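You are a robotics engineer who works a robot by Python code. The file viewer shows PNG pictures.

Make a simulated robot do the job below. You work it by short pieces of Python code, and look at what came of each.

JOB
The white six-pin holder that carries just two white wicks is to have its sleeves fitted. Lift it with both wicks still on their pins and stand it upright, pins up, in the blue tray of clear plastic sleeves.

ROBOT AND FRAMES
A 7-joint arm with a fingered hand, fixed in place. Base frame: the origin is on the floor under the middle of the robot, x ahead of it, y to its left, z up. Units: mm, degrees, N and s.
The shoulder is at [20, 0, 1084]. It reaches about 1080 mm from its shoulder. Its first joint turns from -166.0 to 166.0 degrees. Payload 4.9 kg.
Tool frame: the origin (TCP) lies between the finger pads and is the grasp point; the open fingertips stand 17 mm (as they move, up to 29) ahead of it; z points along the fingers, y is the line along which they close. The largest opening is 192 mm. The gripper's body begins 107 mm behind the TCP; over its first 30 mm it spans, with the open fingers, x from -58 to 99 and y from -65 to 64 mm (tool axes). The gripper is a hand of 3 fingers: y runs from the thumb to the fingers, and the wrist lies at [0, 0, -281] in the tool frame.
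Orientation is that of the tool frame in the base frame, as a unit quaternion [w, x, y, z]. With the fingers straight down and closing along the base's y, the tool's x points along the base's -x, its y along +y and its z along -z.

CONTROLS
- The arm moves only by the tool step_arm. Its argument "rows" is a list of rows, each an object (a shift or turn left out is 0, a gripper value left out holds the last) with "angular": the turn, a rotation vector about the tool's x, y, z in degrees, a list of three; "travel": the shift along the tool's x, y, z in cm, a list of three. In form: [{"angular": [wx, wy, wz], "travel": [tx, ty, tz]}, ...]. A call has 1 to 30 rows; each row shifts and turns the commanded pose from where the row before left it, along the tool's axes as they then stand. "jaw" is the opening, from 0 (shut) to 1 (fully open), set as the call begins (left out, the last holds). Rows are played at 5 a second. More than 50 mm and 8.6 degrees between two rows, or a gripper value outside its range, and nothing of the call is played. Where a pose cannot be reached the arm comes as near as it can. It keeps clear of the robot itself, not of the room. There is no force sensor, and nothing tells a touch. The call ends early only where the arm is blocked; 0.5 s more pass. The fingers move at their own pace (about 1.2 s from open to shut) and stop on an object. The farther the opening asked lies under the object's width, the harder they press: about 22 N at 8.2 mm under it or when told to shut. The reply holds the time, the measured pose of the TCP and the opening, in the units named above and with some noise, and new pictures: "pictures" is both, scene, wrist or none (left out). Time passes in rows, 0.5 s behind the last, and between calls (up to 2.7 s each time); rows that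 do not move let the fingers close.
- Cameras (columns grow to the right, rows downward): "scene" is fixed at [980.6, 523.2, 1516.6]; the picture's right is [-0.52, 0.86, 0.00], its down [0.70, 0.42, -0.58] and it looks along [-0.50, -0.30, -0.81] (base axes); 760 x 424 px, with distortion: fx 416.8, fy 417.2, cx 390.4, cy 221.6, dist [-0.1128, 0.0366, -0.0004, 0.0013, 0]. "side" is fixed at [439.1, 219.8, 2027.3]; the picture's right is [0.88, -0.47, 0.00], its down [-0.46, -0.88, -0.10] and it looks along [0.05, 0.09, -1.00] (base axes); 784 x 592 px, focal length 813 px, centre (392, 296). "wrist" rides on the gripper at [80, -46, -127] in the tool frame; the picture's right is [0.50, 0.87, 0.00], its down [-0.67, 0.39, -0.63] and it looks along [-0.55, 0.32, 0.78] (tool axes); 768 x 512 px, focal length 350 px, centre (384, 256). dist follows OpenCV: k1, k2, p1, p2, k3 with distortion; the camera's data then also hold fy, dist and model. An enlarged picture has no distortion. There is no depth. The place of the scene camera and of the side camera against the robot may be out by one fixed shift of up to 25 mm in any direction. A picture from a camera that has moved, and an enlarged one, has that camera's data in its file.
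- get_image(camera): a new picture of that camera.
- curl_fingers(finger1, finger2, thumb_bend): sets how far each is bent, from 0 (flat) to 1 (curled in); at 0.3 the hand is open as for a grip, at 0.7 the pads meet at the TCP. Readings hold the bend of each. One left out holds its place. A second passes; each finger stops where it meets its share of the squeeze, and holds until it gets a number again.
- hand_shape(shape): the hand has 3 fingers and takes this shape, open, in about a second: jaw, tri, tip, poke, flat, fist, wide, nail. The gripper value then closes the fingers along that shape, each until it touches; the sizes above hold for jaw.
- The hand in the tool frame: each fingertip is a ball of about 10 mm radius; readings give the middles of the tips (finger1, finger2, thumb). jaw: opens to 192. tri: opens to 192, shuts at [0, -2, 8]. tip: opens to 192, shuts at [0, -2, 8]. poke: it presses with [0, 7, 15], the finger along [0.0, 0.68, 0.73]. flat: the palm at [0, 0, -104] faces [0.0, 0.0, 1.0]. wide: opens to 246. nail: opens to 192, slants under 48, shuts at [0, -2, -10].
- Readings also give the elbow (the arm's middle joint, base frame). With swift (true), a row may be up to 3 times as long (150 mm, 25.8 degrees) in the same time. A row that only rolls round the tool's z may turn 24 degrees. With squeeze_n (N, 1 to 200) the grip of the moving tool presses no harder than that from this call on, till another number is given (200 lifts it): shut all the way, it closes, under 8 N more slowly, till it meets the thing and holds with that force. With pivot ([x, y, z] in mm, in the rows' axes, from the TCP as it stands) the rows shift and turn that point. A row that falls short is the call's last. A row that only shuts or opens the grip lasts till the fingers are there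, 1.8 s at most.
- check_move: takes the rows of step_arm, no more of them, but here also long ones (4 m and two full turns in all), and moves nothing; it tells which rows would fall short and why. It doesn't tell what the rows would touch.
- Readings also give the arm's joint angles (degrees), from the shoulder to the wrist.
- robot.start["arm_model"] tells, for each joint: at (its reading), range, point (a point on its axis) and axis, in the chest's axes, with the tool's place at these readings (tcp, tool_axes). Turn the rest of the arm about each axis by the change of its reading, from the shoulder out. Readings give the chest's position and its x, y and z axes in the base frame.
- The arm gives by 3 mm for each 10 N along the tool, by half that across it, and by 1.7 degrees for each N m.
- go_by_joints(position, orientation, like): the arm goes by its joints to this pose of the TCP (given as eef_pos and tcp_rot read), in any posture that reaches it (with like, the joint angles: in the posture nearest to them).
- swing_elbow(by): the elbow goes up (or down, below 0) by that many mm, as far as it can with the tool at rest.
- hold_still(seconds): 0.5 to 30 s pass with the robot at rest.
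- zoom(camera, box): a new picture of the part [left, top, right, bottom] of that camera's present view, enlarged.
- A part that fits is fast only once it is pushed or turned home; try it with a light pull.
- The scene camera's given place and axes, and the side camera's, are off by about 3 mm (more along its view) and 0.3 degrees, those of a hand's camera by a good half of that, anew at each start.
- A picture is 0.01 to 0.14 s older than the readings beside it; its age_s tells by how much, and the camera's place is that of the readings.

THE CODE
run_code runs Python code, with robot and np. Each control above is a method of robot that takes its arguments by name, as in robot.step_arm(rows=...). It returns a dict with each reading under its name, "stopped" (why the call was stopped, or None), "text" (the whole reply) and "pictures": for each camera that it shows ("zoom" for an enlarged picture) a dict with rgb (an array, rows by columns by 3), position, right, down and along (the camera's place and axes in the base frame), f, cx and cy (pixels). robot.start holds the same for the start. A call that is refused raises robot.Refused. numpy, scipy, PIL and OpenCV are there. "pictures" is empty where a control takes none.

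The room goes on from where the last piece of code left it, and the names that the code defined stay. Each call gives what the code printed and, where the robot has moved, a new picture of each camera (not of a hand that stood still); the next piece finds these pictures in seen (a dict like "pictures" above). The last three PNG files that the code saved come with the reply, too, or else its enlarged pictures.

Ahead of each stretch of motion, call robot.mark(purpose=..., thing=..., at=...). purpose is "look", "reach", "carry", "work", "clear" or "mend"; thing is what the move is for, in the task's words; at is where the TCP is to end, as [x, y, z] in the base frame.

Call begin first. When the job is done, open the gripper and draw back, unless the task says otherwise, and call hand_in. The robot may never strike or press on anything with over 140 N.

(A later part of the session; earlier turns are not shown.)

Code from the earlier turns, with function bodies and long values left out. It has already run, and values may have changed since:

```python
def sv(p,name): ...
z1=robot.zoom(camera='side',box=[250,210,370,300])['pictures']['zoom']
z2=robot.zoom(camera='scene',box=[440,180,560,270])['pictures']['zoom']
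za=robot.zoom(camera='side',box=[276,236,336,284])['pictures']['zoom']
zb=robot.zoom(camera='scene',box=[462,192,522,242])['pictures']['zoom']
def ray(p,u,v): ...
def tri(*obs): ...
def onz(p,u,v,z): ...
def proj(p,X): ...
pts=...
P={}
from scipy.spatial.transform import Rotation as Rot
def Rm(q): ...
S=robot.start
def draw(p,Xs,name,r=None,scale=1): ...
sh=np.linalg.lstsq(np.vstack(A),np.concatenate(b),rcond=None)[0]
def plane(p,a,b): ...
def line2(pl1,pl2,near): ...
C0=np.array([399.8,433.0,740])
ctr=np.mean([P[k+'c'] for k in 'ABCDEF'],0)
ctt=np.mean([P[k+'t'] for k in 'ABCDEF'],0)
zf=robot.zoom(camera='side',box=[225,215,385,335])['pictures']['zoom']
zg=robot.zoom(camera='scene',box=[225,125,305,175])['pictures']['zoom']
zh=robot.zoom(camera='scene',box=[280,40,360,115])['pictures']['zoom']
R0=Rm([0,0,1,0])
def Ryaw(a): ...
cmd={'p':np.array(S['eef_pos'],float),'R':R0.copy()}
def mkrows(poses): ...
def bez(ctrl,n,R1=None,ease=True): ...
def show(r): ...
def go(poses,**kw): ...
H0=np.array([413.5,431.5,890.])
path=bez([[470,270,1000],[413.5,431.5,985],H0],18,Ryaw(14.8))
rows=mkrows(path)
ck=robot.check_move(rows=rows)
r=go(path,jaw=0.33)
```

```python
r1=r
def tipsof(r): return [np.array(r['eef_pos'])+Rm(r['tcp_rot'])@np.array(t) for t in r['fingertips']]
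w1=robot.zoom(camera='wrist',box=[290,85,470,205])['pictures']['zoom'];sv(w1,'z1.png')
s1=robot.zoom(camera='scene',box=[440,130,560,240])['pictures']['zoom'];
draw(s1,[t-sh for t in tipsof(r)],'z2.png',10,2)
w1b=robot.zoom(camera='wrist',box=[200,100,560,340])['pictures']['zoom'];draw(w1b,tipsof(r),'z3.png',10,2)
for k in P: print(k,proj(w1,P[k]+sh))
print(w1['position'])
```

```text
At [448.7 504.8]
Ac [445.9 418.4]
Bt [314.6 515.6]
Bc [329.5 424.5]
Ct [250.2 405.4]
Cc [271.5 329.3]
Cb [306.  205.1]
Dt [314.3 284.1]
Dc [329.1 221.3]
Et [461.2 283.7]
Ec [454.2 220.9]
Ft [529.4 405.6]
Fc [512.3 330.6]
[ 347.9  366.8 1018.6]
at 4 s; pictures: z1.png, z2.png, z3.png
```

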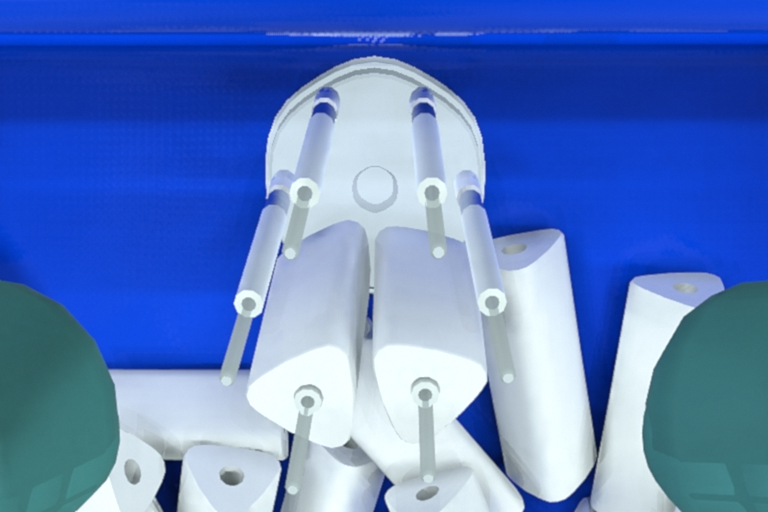

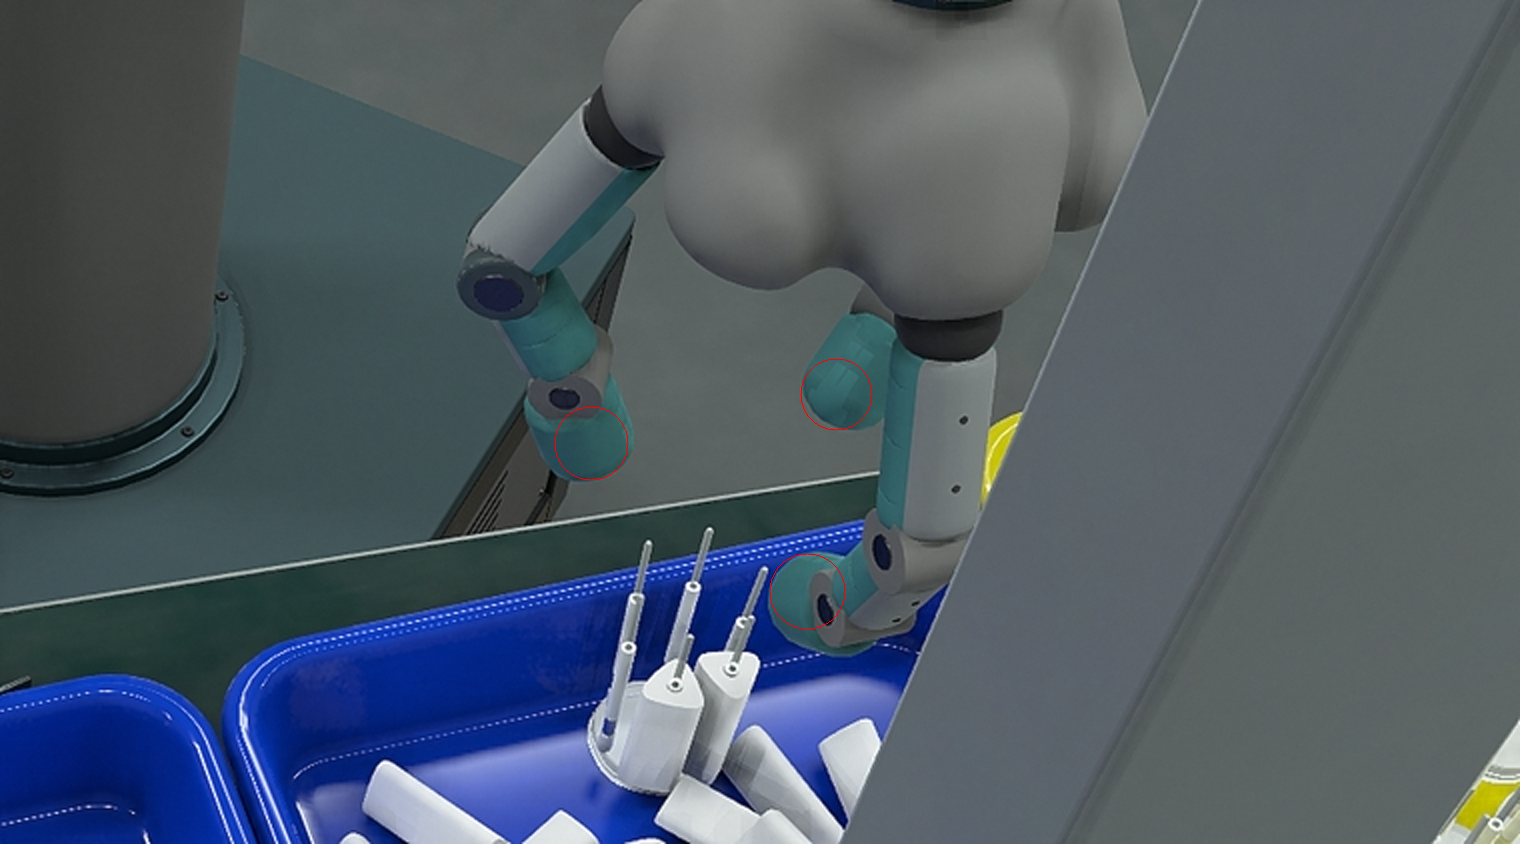

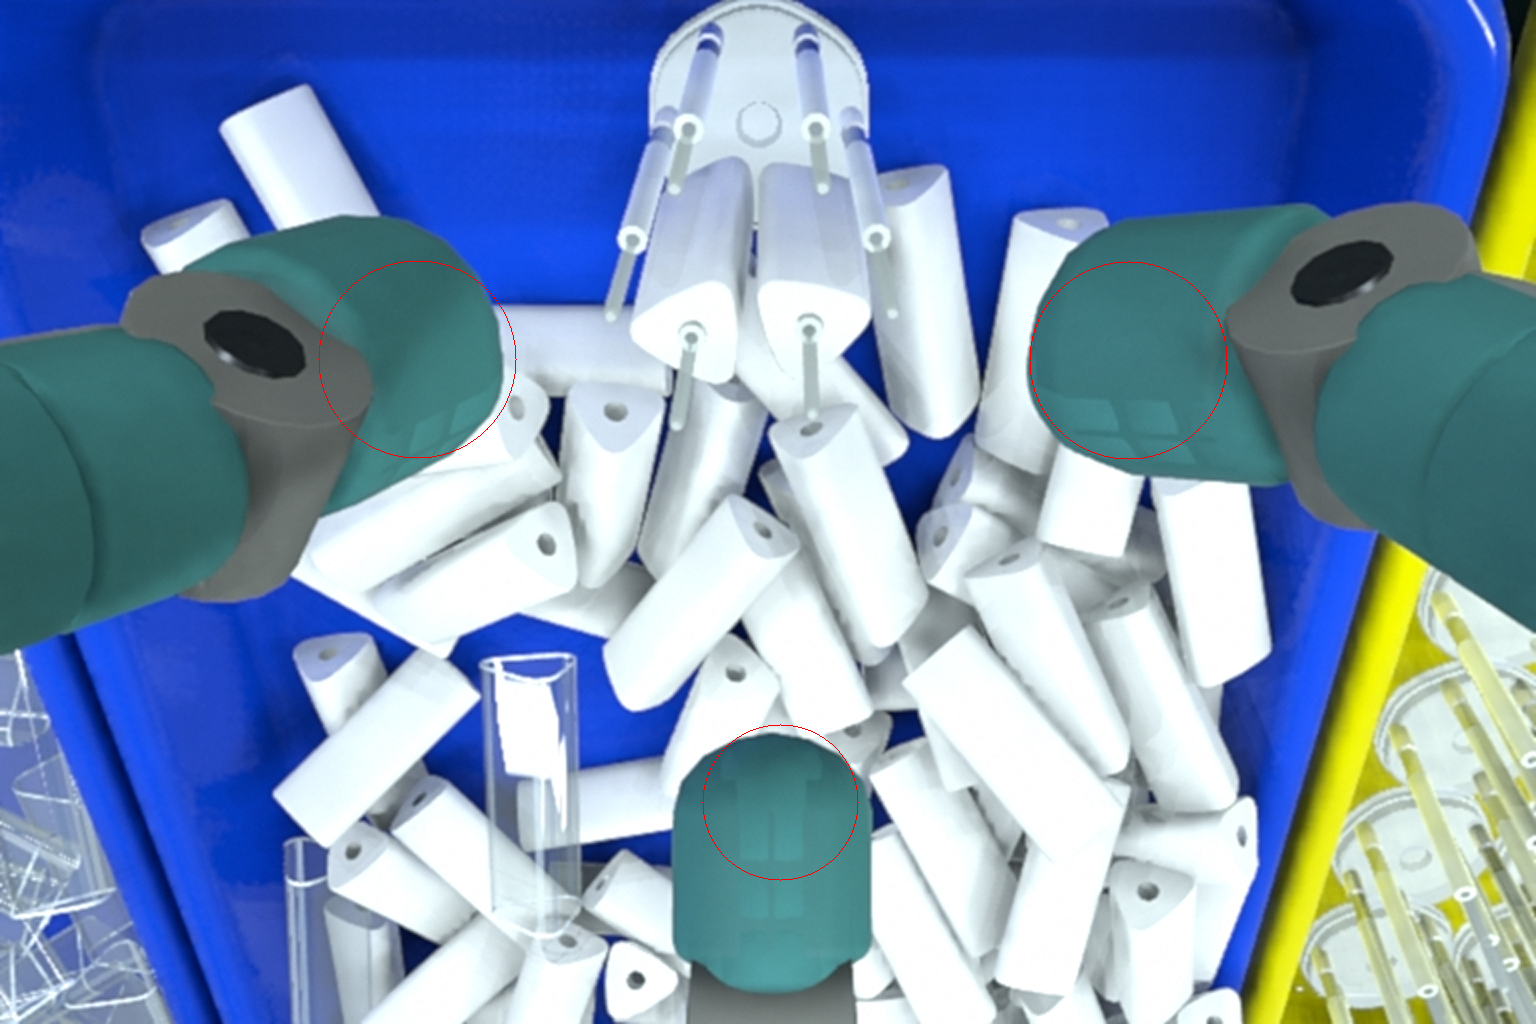

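```python
wp={'At':(428,478),'Ac':(425,393),'Bt':(292,490),'Bc':(307,401),'Ct':(227,381),'Cc':(248,303),'Dt':(290,254),'Dc':(304,192),'Et':(439,253),'Ec':(432,191),'Ft':(508,378),'Fc':(492,302)}
def shifted(p,s):
    q=dict(p);q['position']=np.array(p['position'])+s;return q
Q={}
for k,uv in wp.items():
    Q[k],e=tri((w1,*uv),(shifted(zb,sh),*pts[k][1]));print(k,Q[k],np.round(e,1),Q[k]-P[k])
from scipy.optimize import least_squares
f=lambda s:np.concatenate([proj(w1,P[k]+s)-wp[k] for k in wp])
sol=least_squares(f,sh);print('pnp shift',sol.x,np.abs(sol.fun).max())
cc=np.mean([Q[k+'c'] for k in 'ABCDEF'],0);ct=np.mean([Q[k+'t'] for k in 'ABCDEF'],0);print(cc,ct)
print('disc',tri((w1,375,188),(shifted(za,cc-ctr+np.array([0,-1.8,0])),397,385)))
# wick outlines at their tops (side view), in holder axes: u toward the wick gap, v across
u=np.array([np.cos(np.radians(44.8)),np.sin(np.radians(44.8))]);v=np.array([-u[1],u[0]])
c_side=np.mean([onz(za,*pts[k+'c'][0],793) for k in 'ABCDEF'],0)
oA=[(257,207),(265,190),(300,163),(340,143),(362,138),(378,146),(389,185),(391,230),(380,268),(362,277),(320,262),(280,232)]
oB=[(462,166),(480,172),(520,212),(546,255),(551,275),(540,287),(480,298),(425,298),(409,283),(414,240),(430,195),(445,172)]
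for o in (oA,oB):
    print([tuple(np.round([(onz(za,a,b,791.5)-c_side)[:2]@u,(onz(za,a,b,791.5)-c_side)[:2]@v],1).tolist()) for a,b in o])
```

```text
At [418.6 444.7 832.8] [1.2 1.2] [13.7 -5.1 14.9]
Ac [418.1 444.2 807.7] [1.4 1.4] [13.8 -5.2 14.8]
Bt [433.6 432.4 832.8] [1.3 1.3] [13.9 -5.2 15.1]
Bc [431.9 432.3 807.8] [1.4 1.4] [14.1 -5.3 15.2]
Ct [427.6 414.9 832.4] [1.1 1.1] [14.1 -5.2 15.5]
Cc [426.4 415.4 808. ] [1.4 1.4] [13.9 -5.5 15.1]
Dt [408.5 409.1 832.9] [1.3 1.3] [13.7 -5.3 15.1]
Dc [408.6 410.1 808. ] [1.4 1.4] [13.8 -5.6 15. ]
Et [395.  422.4 832.6] [1.2 1.2] [13.6 -5.2 14.8]
Ec [395.8 422.7 807.7] [1.3 1.3] [13.6 -5.5 14.7]
Ft [400.3 441.3 832.8] [1.2 1.2] [13.7 -5.1 14.9]
Fc [400.8 440.5 808.2] [1.2 1.2] [13.5 -5.3 14.5]
pnp shift [13.4 -7.2 17.1] 3.418321566128782
[413.6 427.6 807.9] [413.9 427.5 832.7]
disc (array([413. , 426.9, 762.4]), [0.8865942882984206, 0.8865942882984036])
[(11.9, 17.5), (14.2, 17.2), (18.7, 14.1), (22.6, 10.2), (24.0, 7.7), (23.7, 5.5), (19.4, 2.7), (14.1, 0.7), (9.1, 0.6), (7.4, 2.3), (7.6, 7.9), (9.7, 13.8)]
[(24.4, -5.2), (24.3, -7.6), (21.0, -13.9), (16.9, -18.6), (14.7, -20.0), (12.8, -19.2), (9.3, -12.5), (7.2, -6.0), (8.4, -3.5), (13.8, -2.4), (19.7, -2.6), (23.0, -3.4)]
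at 4 s; pictures: none, as the robot has not moved
```

```python
HC=np.array([413.2,428.3,808.])
sh2=HC-np.array([*c_side[:2],793]);print('side shift',sh2)
def uvz(X): d=X-HC; return np.round([d[:2]@u,d[:2]@v,X[2]],1)
X,e=tri((w1,427,493),(shifted(z1,sh2),387,158));print('stacked wick hole',uvz(X),e)
X,e=tri((w1,513,248),(shifted(za,sh2),238,251));print('floor wick hole',uvz(X),e)
W=seen['wrist']
for row in (74,80,88,95):
    print(row,[uvz(onz(W,380,row,z)) for z in (785,790,795)])
print('stacked wick end corners',[uvz(onz(shifted(z1,sh2),a,b,X[2]+20)) for a,b in ((350,160),(425,160),(347,20),(420,20))])
w2=robot.zoom(camera='wrist',box=[320,150,470,250])['pictures']['zoom'];sv(w2,'z1.png')
print(robot.get_image(camera='wrist').keys())
```

```text
side shift [14.1 -6.5 15. ]
stacked wick hole [ 50.1   9.1 776.4] [1.2952831062901269, 1.2952831062901096]
floor wick hole [ 10.4  24.2 759.4] [1.4947667020705027, 1.4947667020706379]
74 [array([-42.5,   0.3, 785. ]), array([-43.5,   0.3, 790. ]), array([-44.5,   0.4, 795. ])]
80 [array([-39.2,   0.3, 785. ]), array([-40.3,   0.3, 790. ]), array([-41.4,   0.4, 795. ])]
88 [array([-34.7,   0.3, 785. ]), array([-35.9,   0.3, 790. ]), array([-37. ,   0.4, 795. ])]
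95 [array([-30.6,   0.3, 785. ]), array([-31.9,   0.3, 790. ]), array([-33.2,   0.3, 795. ])]
stacked wick end corners [array([ 46.9,  18.2, 779.4]), array([ 52.3,   1. , 779.4]), array([ 79.2,  29.5, 779.4]), array([ 84.5,  12.7, 779.4])]
dict_keys(['stopped', 'text', 'taken', 'pictures'])
at 4 s; pictures: z1.png
```

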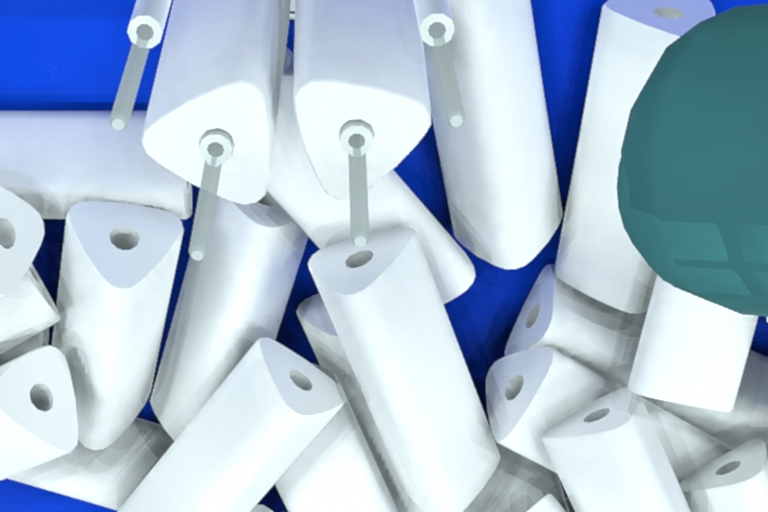

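```python
np.set_printoptions(precision=3,suppress=True)
for i in range(3):
    g=robot.get_image(camera='wrist');p=g['pictures']['wrist'];print(p['position'],p['right'],p['along'],g['taken'])
print(g['text'])
for rr,p in ((S,S['pictures']['wrist']),(r1,seen['wrist']),(r1,w1)):
    R=Rm(rr['tcp_rot']);print(R.T@(p['position']-np.array(rr['eef_pos'])),R.T@p['right'],R.T@p['along'])
np.set_printoptions(precision=1,suppress=True)
```

```text
[ 347.9  366.8 1018.6] [-0.707  0.707  0.001] [ 0.444  0.445 -0.778] 
[ 347.9  366.8 1018.6] [-0.707  0.707  0.001] [ 0.444  0.445 -0.778] 
[ 347.9  366.8 1018.6] [-0.707  0.707  0.001] [ 0.444  0.445 -0.778] 
taken
[  77.8  -47.3 -126.6] [0.501 0.865 0.001] [-0.547  0.316  0.775]
[  79.803  -44.512 -128.545] [ 0.501  0.865 -0.001] [-0.545  0.317  0.776]
[  79.803  -44.512 -128.545] [ 0.501  0.865 -0.001] [-0.545  0.317  0.776]
at 4 s; pictures: none, as the robot has not moved
```

```python
G=np.array([413.3,429.3,805.])
robot.mark(purpose='reach',thing='white six-pin holder with two wicks',at=G.tolist())
r2=go(bez([[413.3,429.3,860],G],8),squeeze_n=6)
w2=robot.zoom(camera='wrist',box=[240,120,520,340])['pictures']['zoom'];draw(w2,tipsof(r2),'z1.png',10,2)
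s2=robot.zoom(camera='scene',box=[445,170,545,250])['pictures']['zoom'];draw(s2,[t-sh for t in tipsof(r2)],'z2.png',10,2)
```

```text
{'t': 5.9, 'eef_pos': [413.9, 427.9, 804.5], 'tcp_rot': [-0.001, -0.13, 0.991, -0.001], 'width': 63.0, 'bend': [0.57, 0.57, 0.57], 'fingertips': [[35.6, 21.4, 8.3], [-35.9, 21.9, 8.1], [-0.4, -41.0, 8.5]], 'joint angles': [-54.1, 27.5, 18.6, 86.3, 0.0, 47.8, -50.9], 'stopped': None}
at 6 s; pictures: scene, wrist, side, z1.png, z2.png
```

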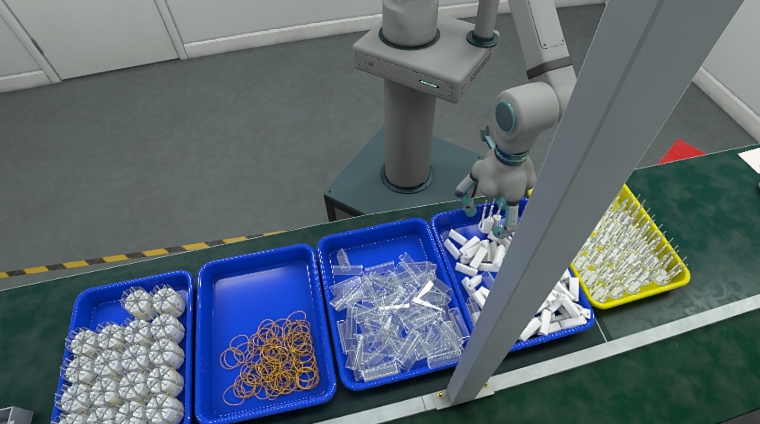

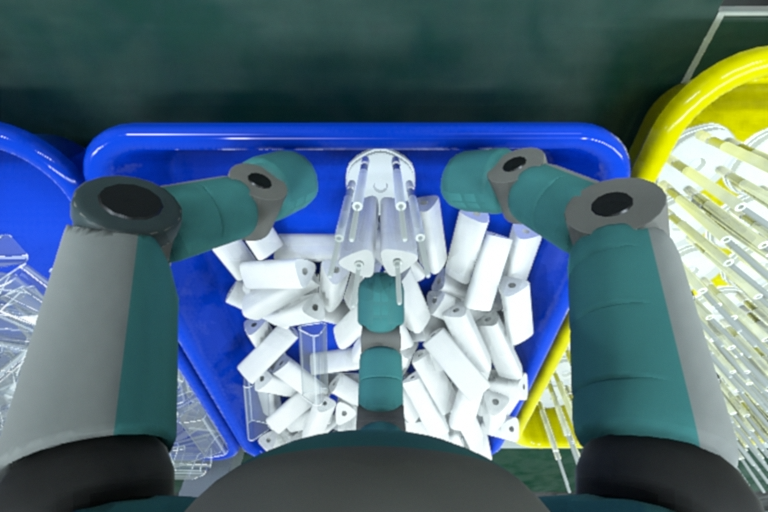

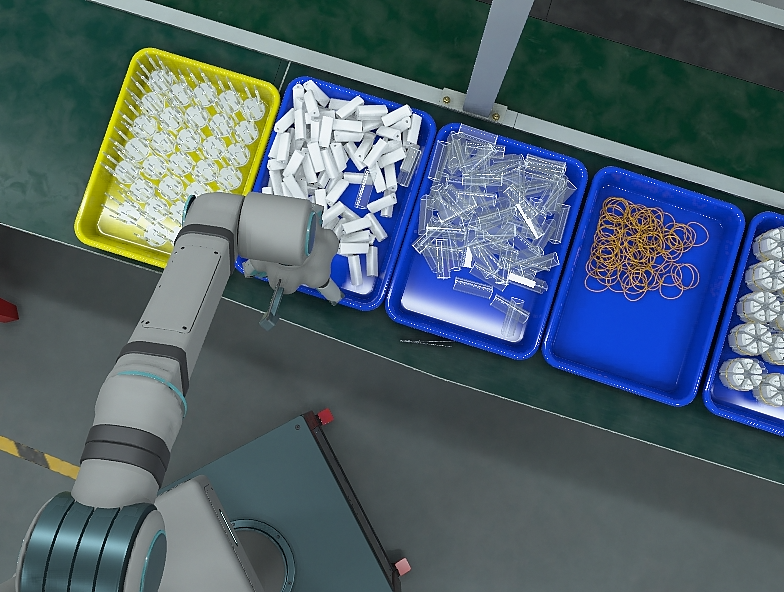

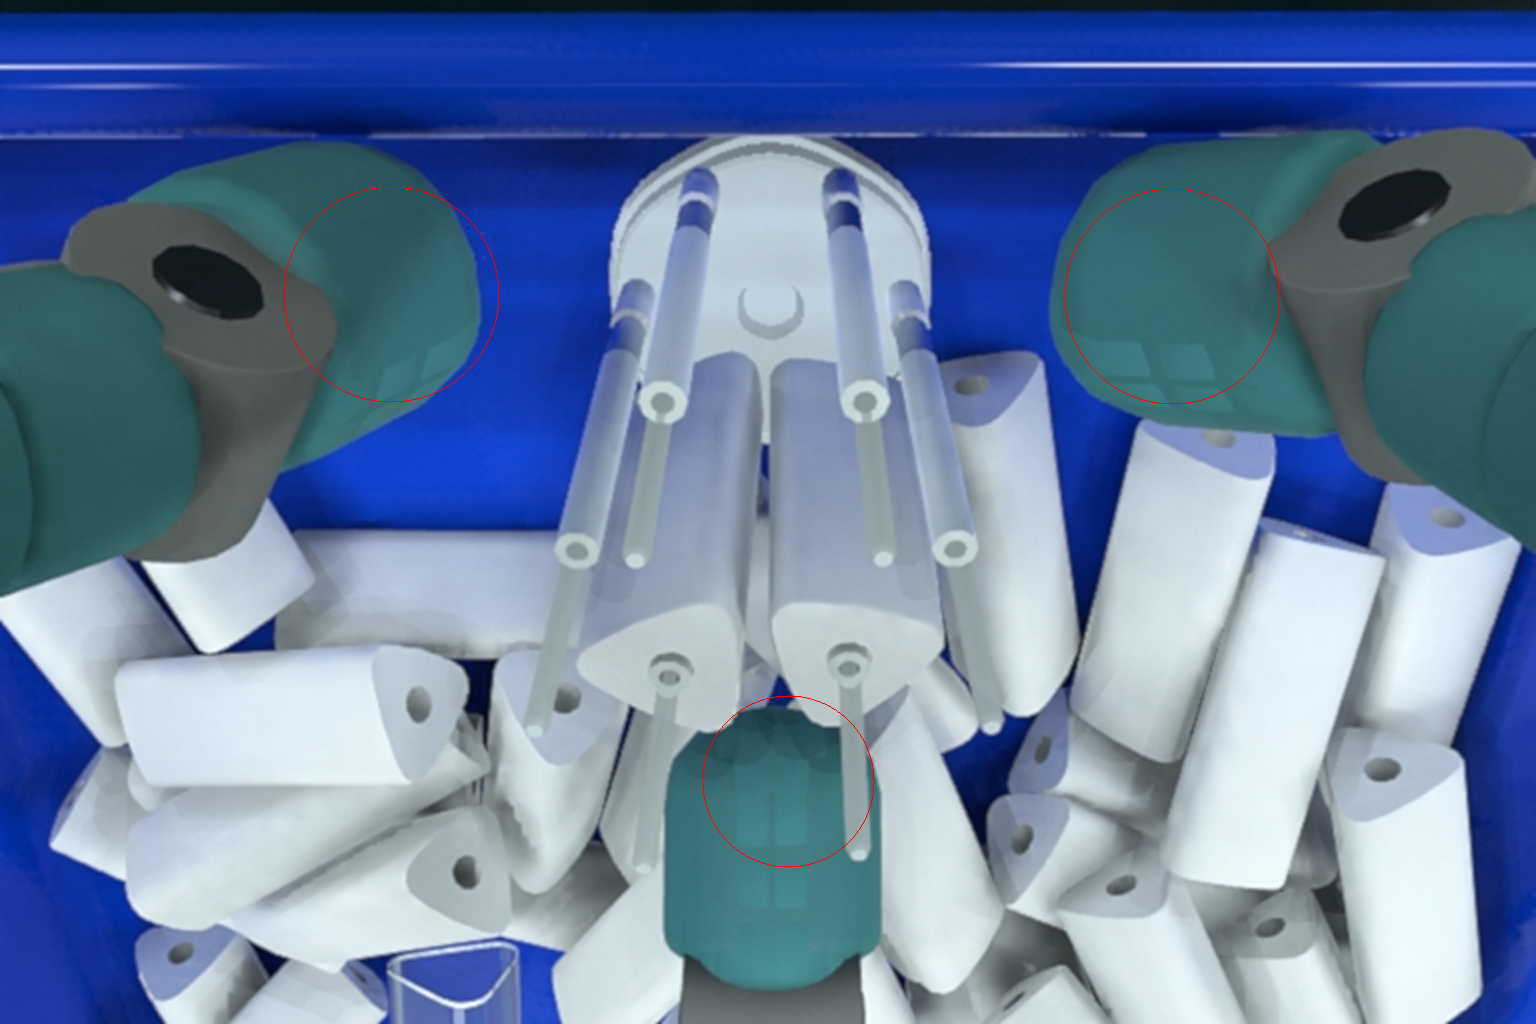

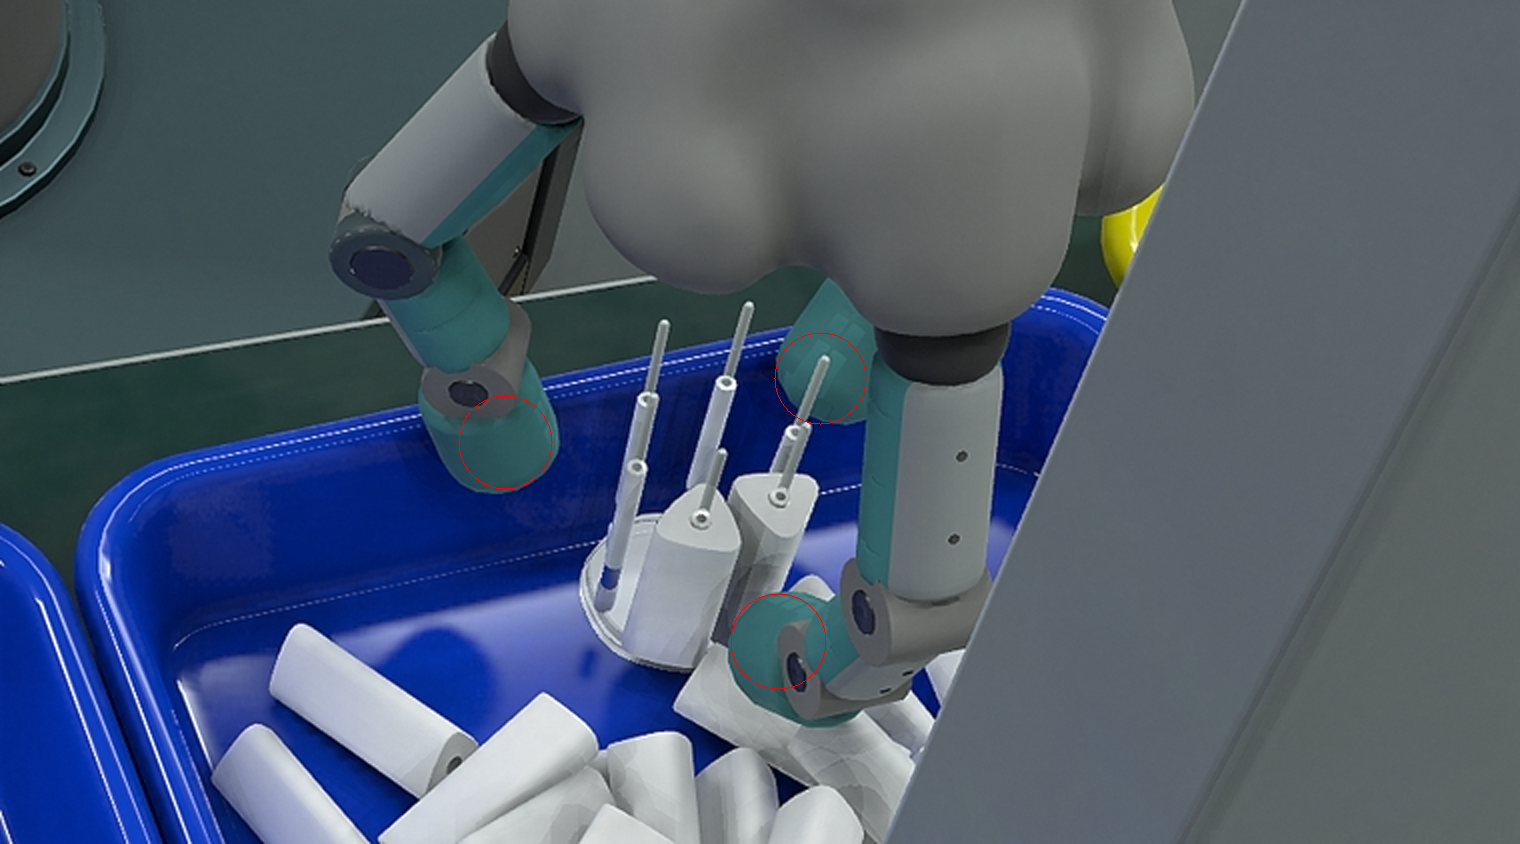

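```python
wp2={'At':(859,853),'Ac':(849,667),'Bt':(644,868),'Bc':(670,677),'Ct':(535,732),'Cc':(577,550),'Dt':(635,561),'Dc':(663,402),'Et':(884,558),'Ec':(865,400),'Ft':(991,727),'Fc':(955,548)}
f=lambda s:np.concatenate([proj(w2,Q[k]+s)-np.array(wp2[k])/2 for k in wp2])
sol=least_squares(f,np.zeros(3));print('pnp',sol.x,np.abs(sol.fun).max(),'centre',cc+sol.x,'tool',Rm(r2['tcp_rot']).T@(cc+sol.x-np.array(r2['eef_pos'])))
robot.mark(purpose='reach',thing='white six-pin holder with two wicks',at=G.tolist())
r3=robot.curl_fingers(finger1=0.632,finger2=0.594,thumb_bend=0.632);show(r3)
print([np.hypot(*t[:2]) for t in r3['fingertips']])
w3=robot.zoom(camera='wrist',box=[240,120,520,340])['pictures']['zoom'];draw(w3,tipsof(r3),'z1.png',10,2)
s3=robot.zoom(camera='scene',box=[445,170,545,250])['pictures']['zoom'];draw(s3,[t-sh for t in tipsof(r3)],'z2.png',10,2)
```

```text
pnp [ 1.4 -0.5 -0.3] 1.5342900549115939 centre [415.  427.  807.6] tool [-0.8 -1.1 -3.1]
{'t': 7.2, 'eef_pos': [413.9, 427.9, 804.7], 'tcp_rot': [-0.001, -0.13, 0.991, -0.001], 'width': 38.9, 'bend': [0.6, 0.59, 0.62], 'fingertips': [[27.7, 16.4, 9.6], [-31.4, 17.3, 6.9], [0.4, -28.8, 7.6]], 'joint angles': [-54.1, 27.4, 18.6, 86.3, 0.0, 47.8, -50.9], 'stopped': None}
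[np.float64(32.190837205639745), np.float64(35.8503835404867), np.float64(28.802777643831508)]
at 7 s; pictures: scene, wrist, side, z1.png, z2.png
```

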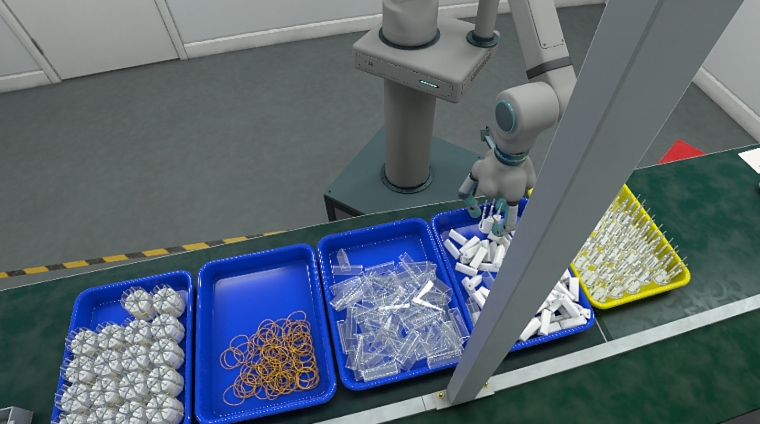

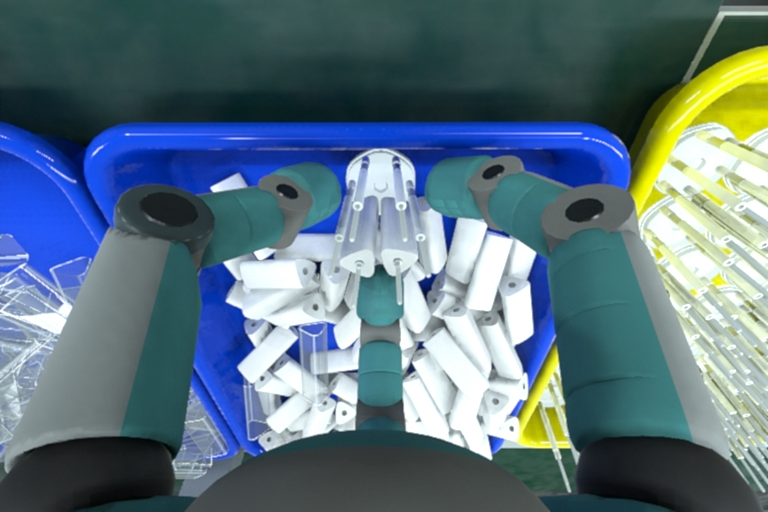

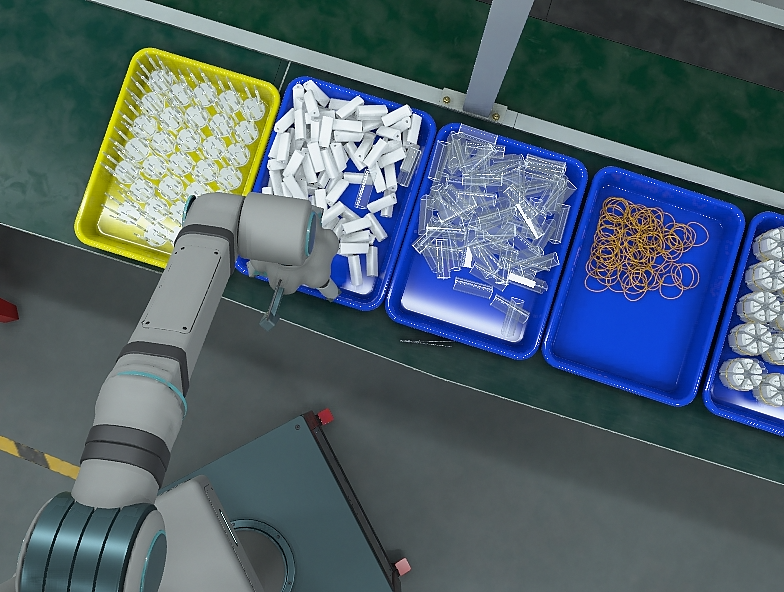

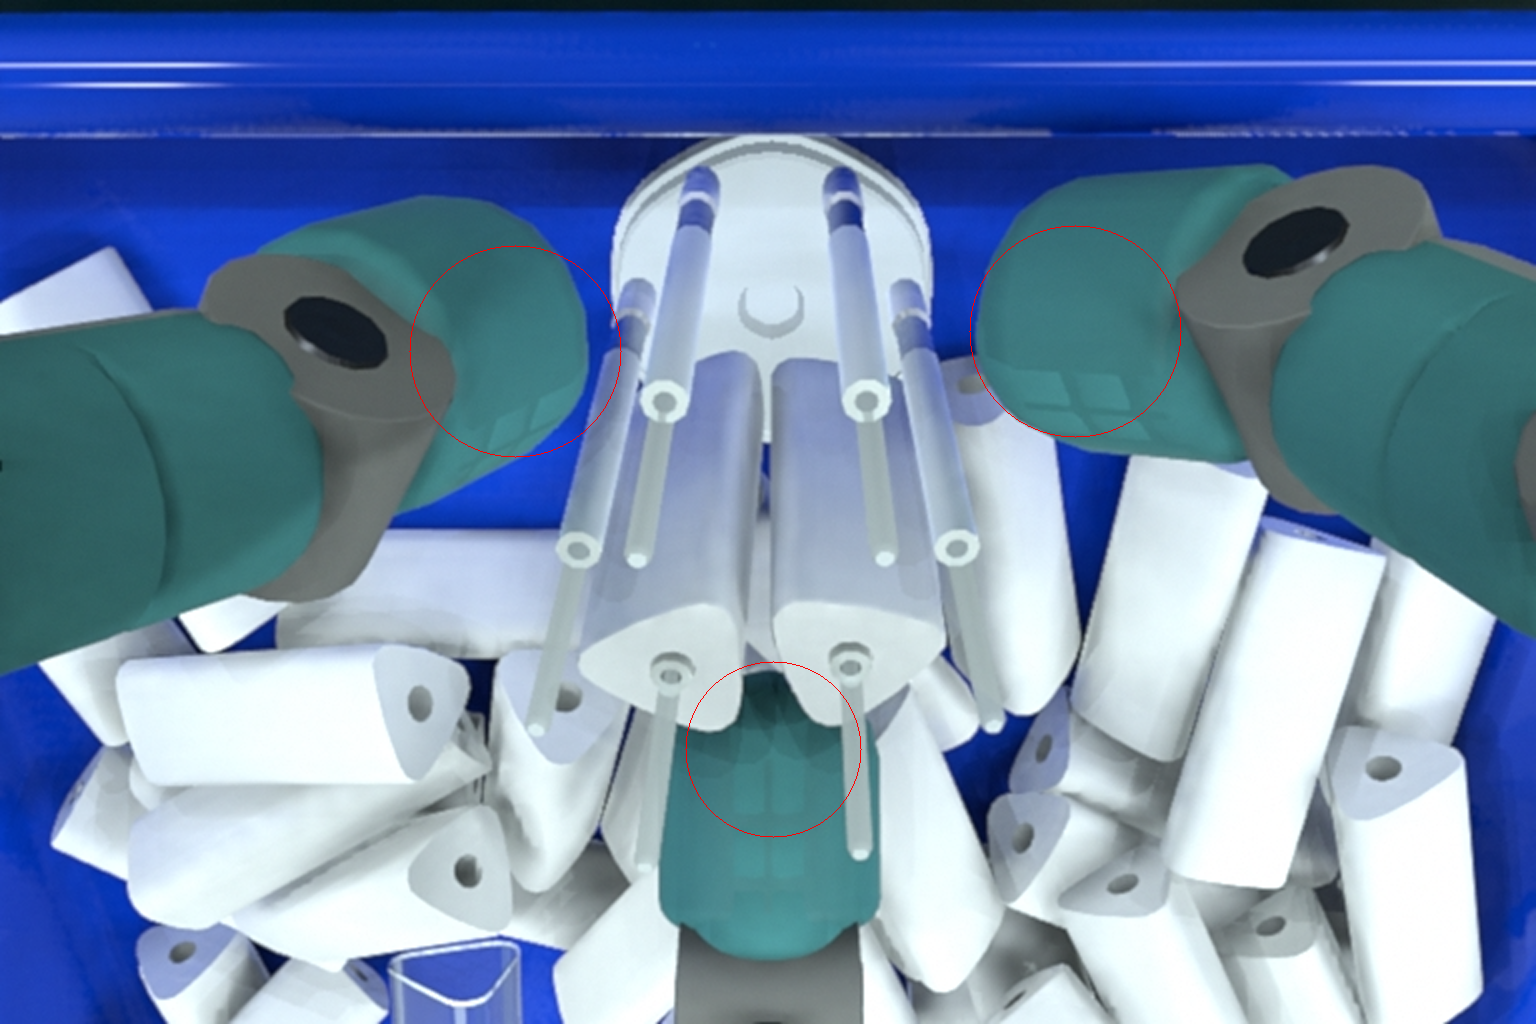

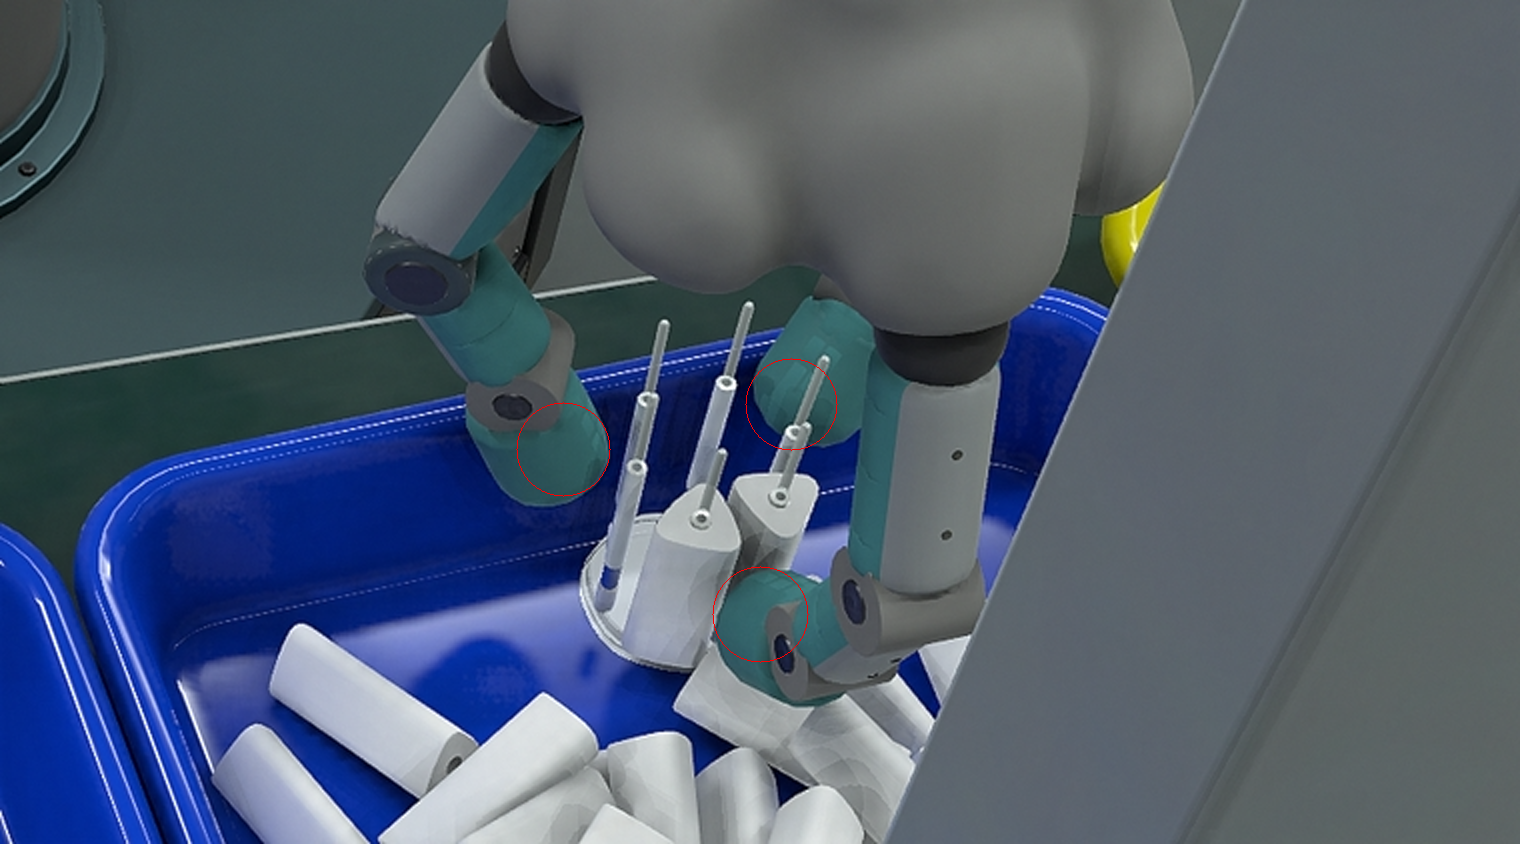

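```python
print(r3['text'])
w4=robot.zoom(camera='wrist',box=[240,120,520,340])['pictures']['zoom'];draw(w4,tipsof(r3),'z1.png',10,2)
print(np.abs(w4['rgb'].astype(float)-w3['rgb']).mean())
```

```text
t: 7.2
eef_pos: [413.9, 427.9, 804.7]
tcp_rot: [-0.001, -0.13, 0.991, -0.001]
width: 38.9
shape: fingers
bend: [0.6, 0.59, 0.62]
fingertips: [[27.7, 16.4, 9.6], [-31.4, 17.3, 6.9], [0.4, -28.8, 7.6]]
joint angles: [-54.1, 27.4, 18.6, 86.3, 0.0, 47.8, -50.9]
elbow: [160.0, 194.7, 1341.7]
chest position: [0.1, 0.4, 1083.9]
chest axes: [[1.0, 0.0, 0.0], [0.0, 1.0, -0.0001], [0.0, 0.0001, 1.0]]
10.057643466525608
at 7 s; pictures: z1.png
```

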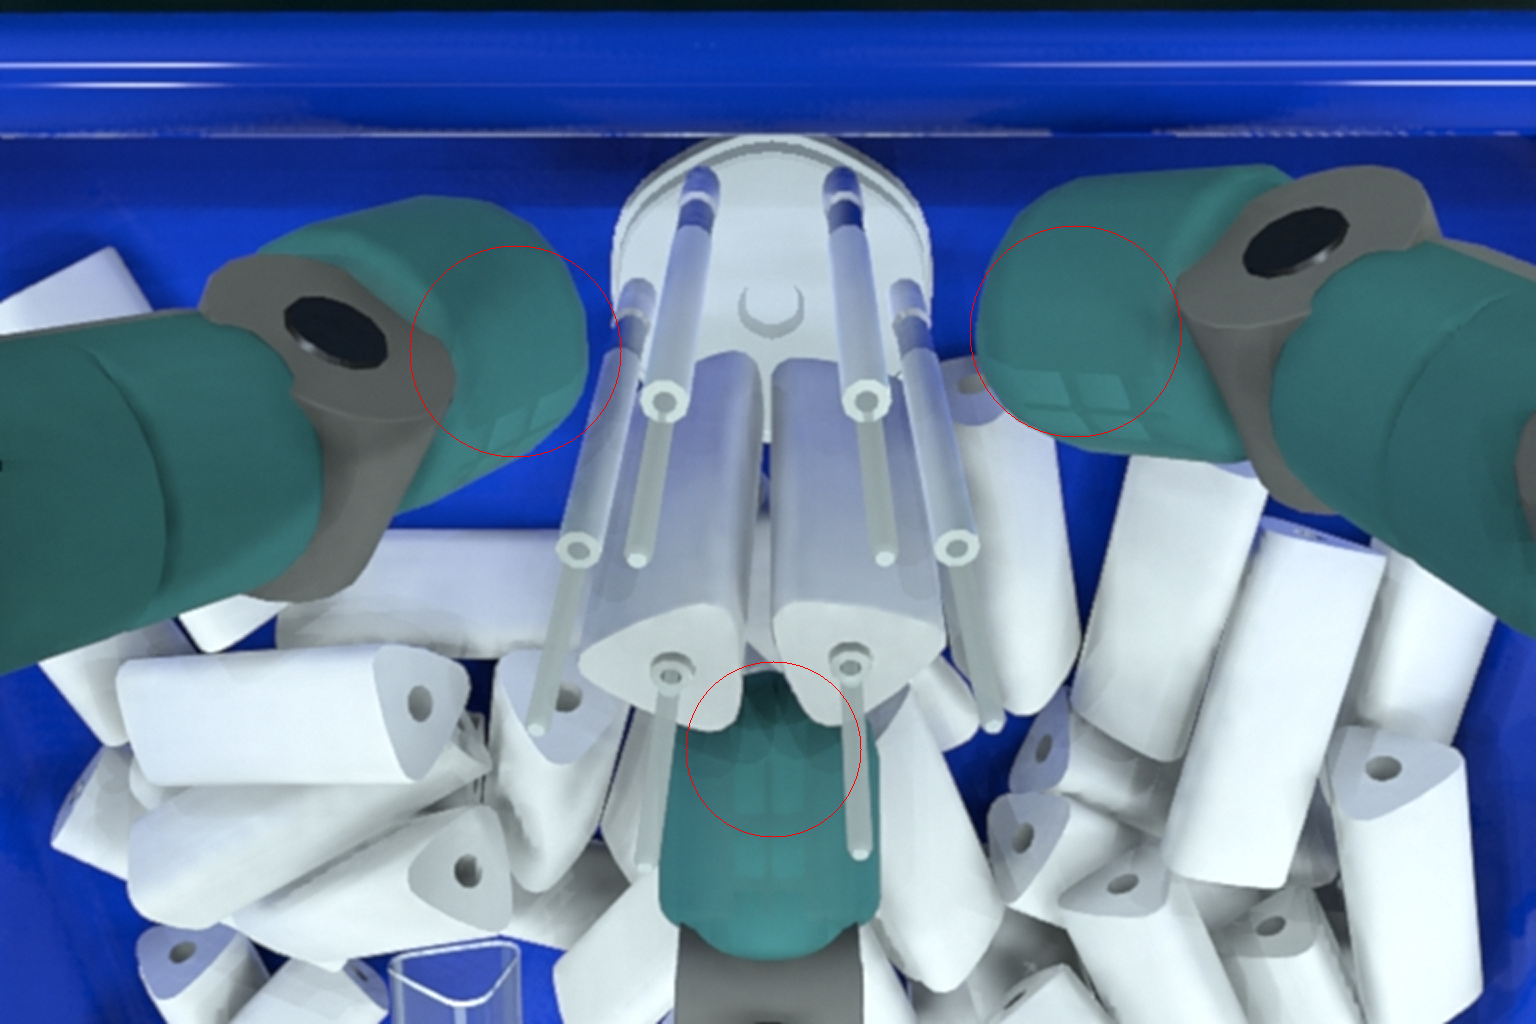

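```python
r4=robot.hold_still(seconds=0.8);show(r4);print([round(float(np.hypot(*t[:2])),1) for t in r4['fingertips']])
w4=robot.zoom(camera='wrist',box=[240,120,520,340])['pictures']['zoom'];draw(w4,tipsof(r4),'z1.png',10,2)
```

```text
{'t': 8.0, 'eef_pos': [413.9, 427.9, 804.7], 'tcp_rot': [-0.001, -0.13, 0.991, -0.001], 'width': 31.3, 'bend': [0.63, 0.59, 0.63], 'fingertips': [[22.7, 12.9, 8.5], [-31.4, 17.3, 6.9], [0.4, -26.6, 8.1]], 'joint angles': [-54.1, 27.4, 18.6, 86.3, 0.0, 47.8, -50.9], 'stopped': None}
[26.1, 35.9, 26.6]
at 8 s; pictures: scene, wrist, side, z1.png
```

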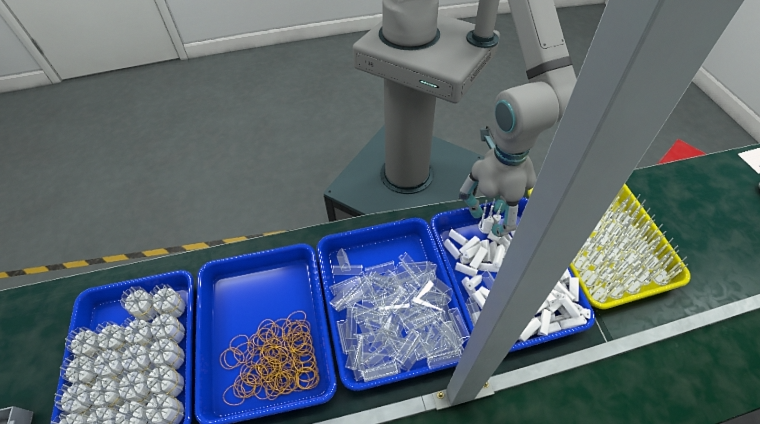

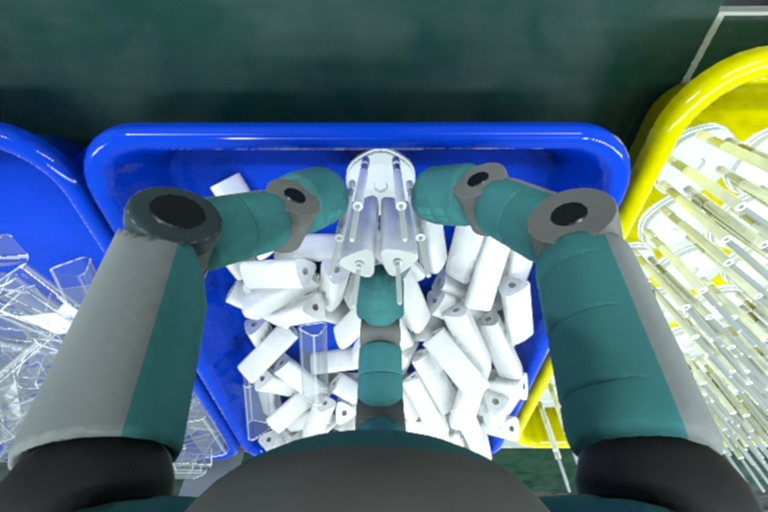

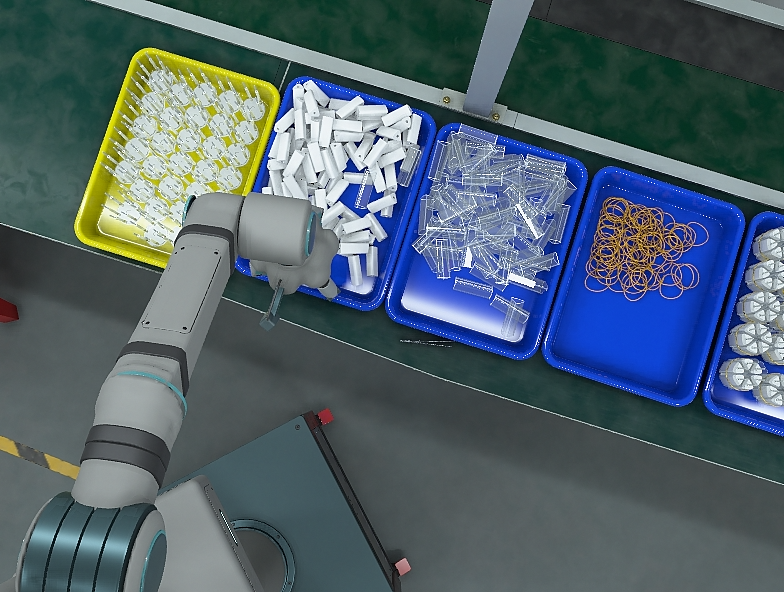

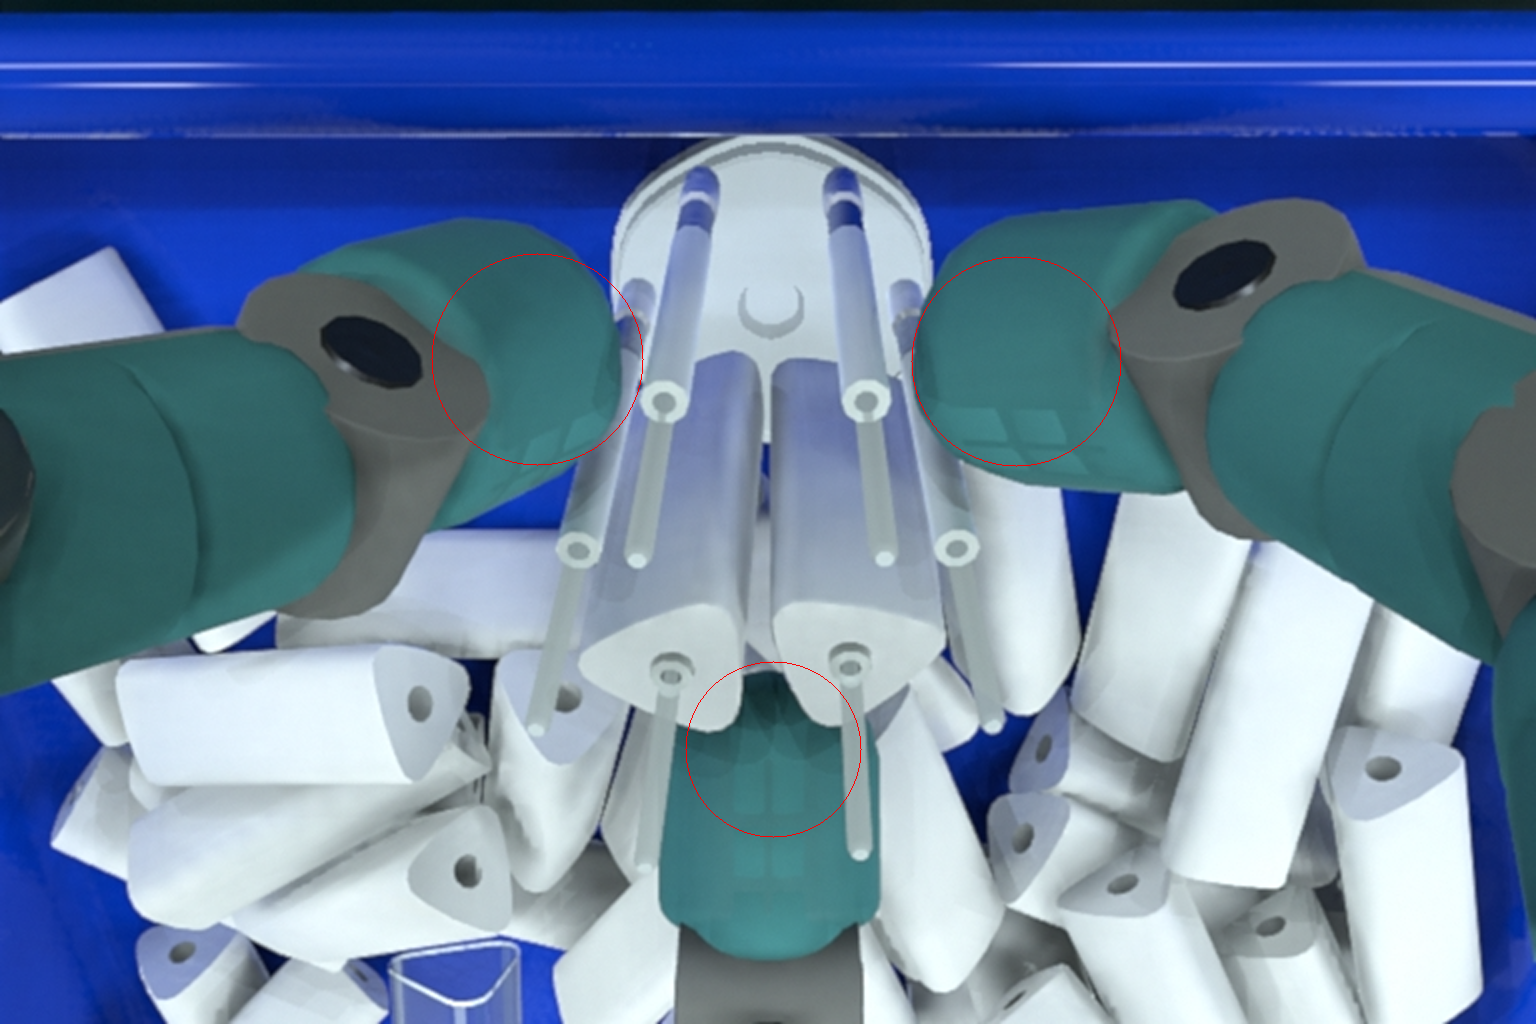

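```python
r5=robot.curl_fingers(finger1=0.66,finger2=0.622,thumb_bend=0.66);show(r5);print([round(float(np.hypot(*t[:2])),1) for t in r5['fingertips']])
w5=robot.zoom(camera='wrist',box=[240,120,520,340])['pictures']['zoom'];draw(w5,[],'z1.png',10,2)
s5=robot.zoom(camera='scene',box=[445,170,545,250])['pictures']['zoom'];draw(s5,[],'z2.png',10,2)
```

```text
{'t': 9.2, 'eef_pos': [414.4, 428.2, 805.1], 'tcp_rot': [-0.001, -0.13, 0.991, -0.001], 'width': 22.3, 'bend': [0.64, 0.61, 0.66], 'fingertips': [[19.2, 11.6, 8.3], [-26.4, 15.8, 8.1], [-0.3, -20.0, 8.7]], 'joint angles': [-54.1, 27.4, 18.6, 86.3, 0.0, 47.8, -50.9], 'stopped': None}
[22.4, 30.8, 20.0]
at 10 s; pictures: scene, wrist, side, z1.png, z2.png
```

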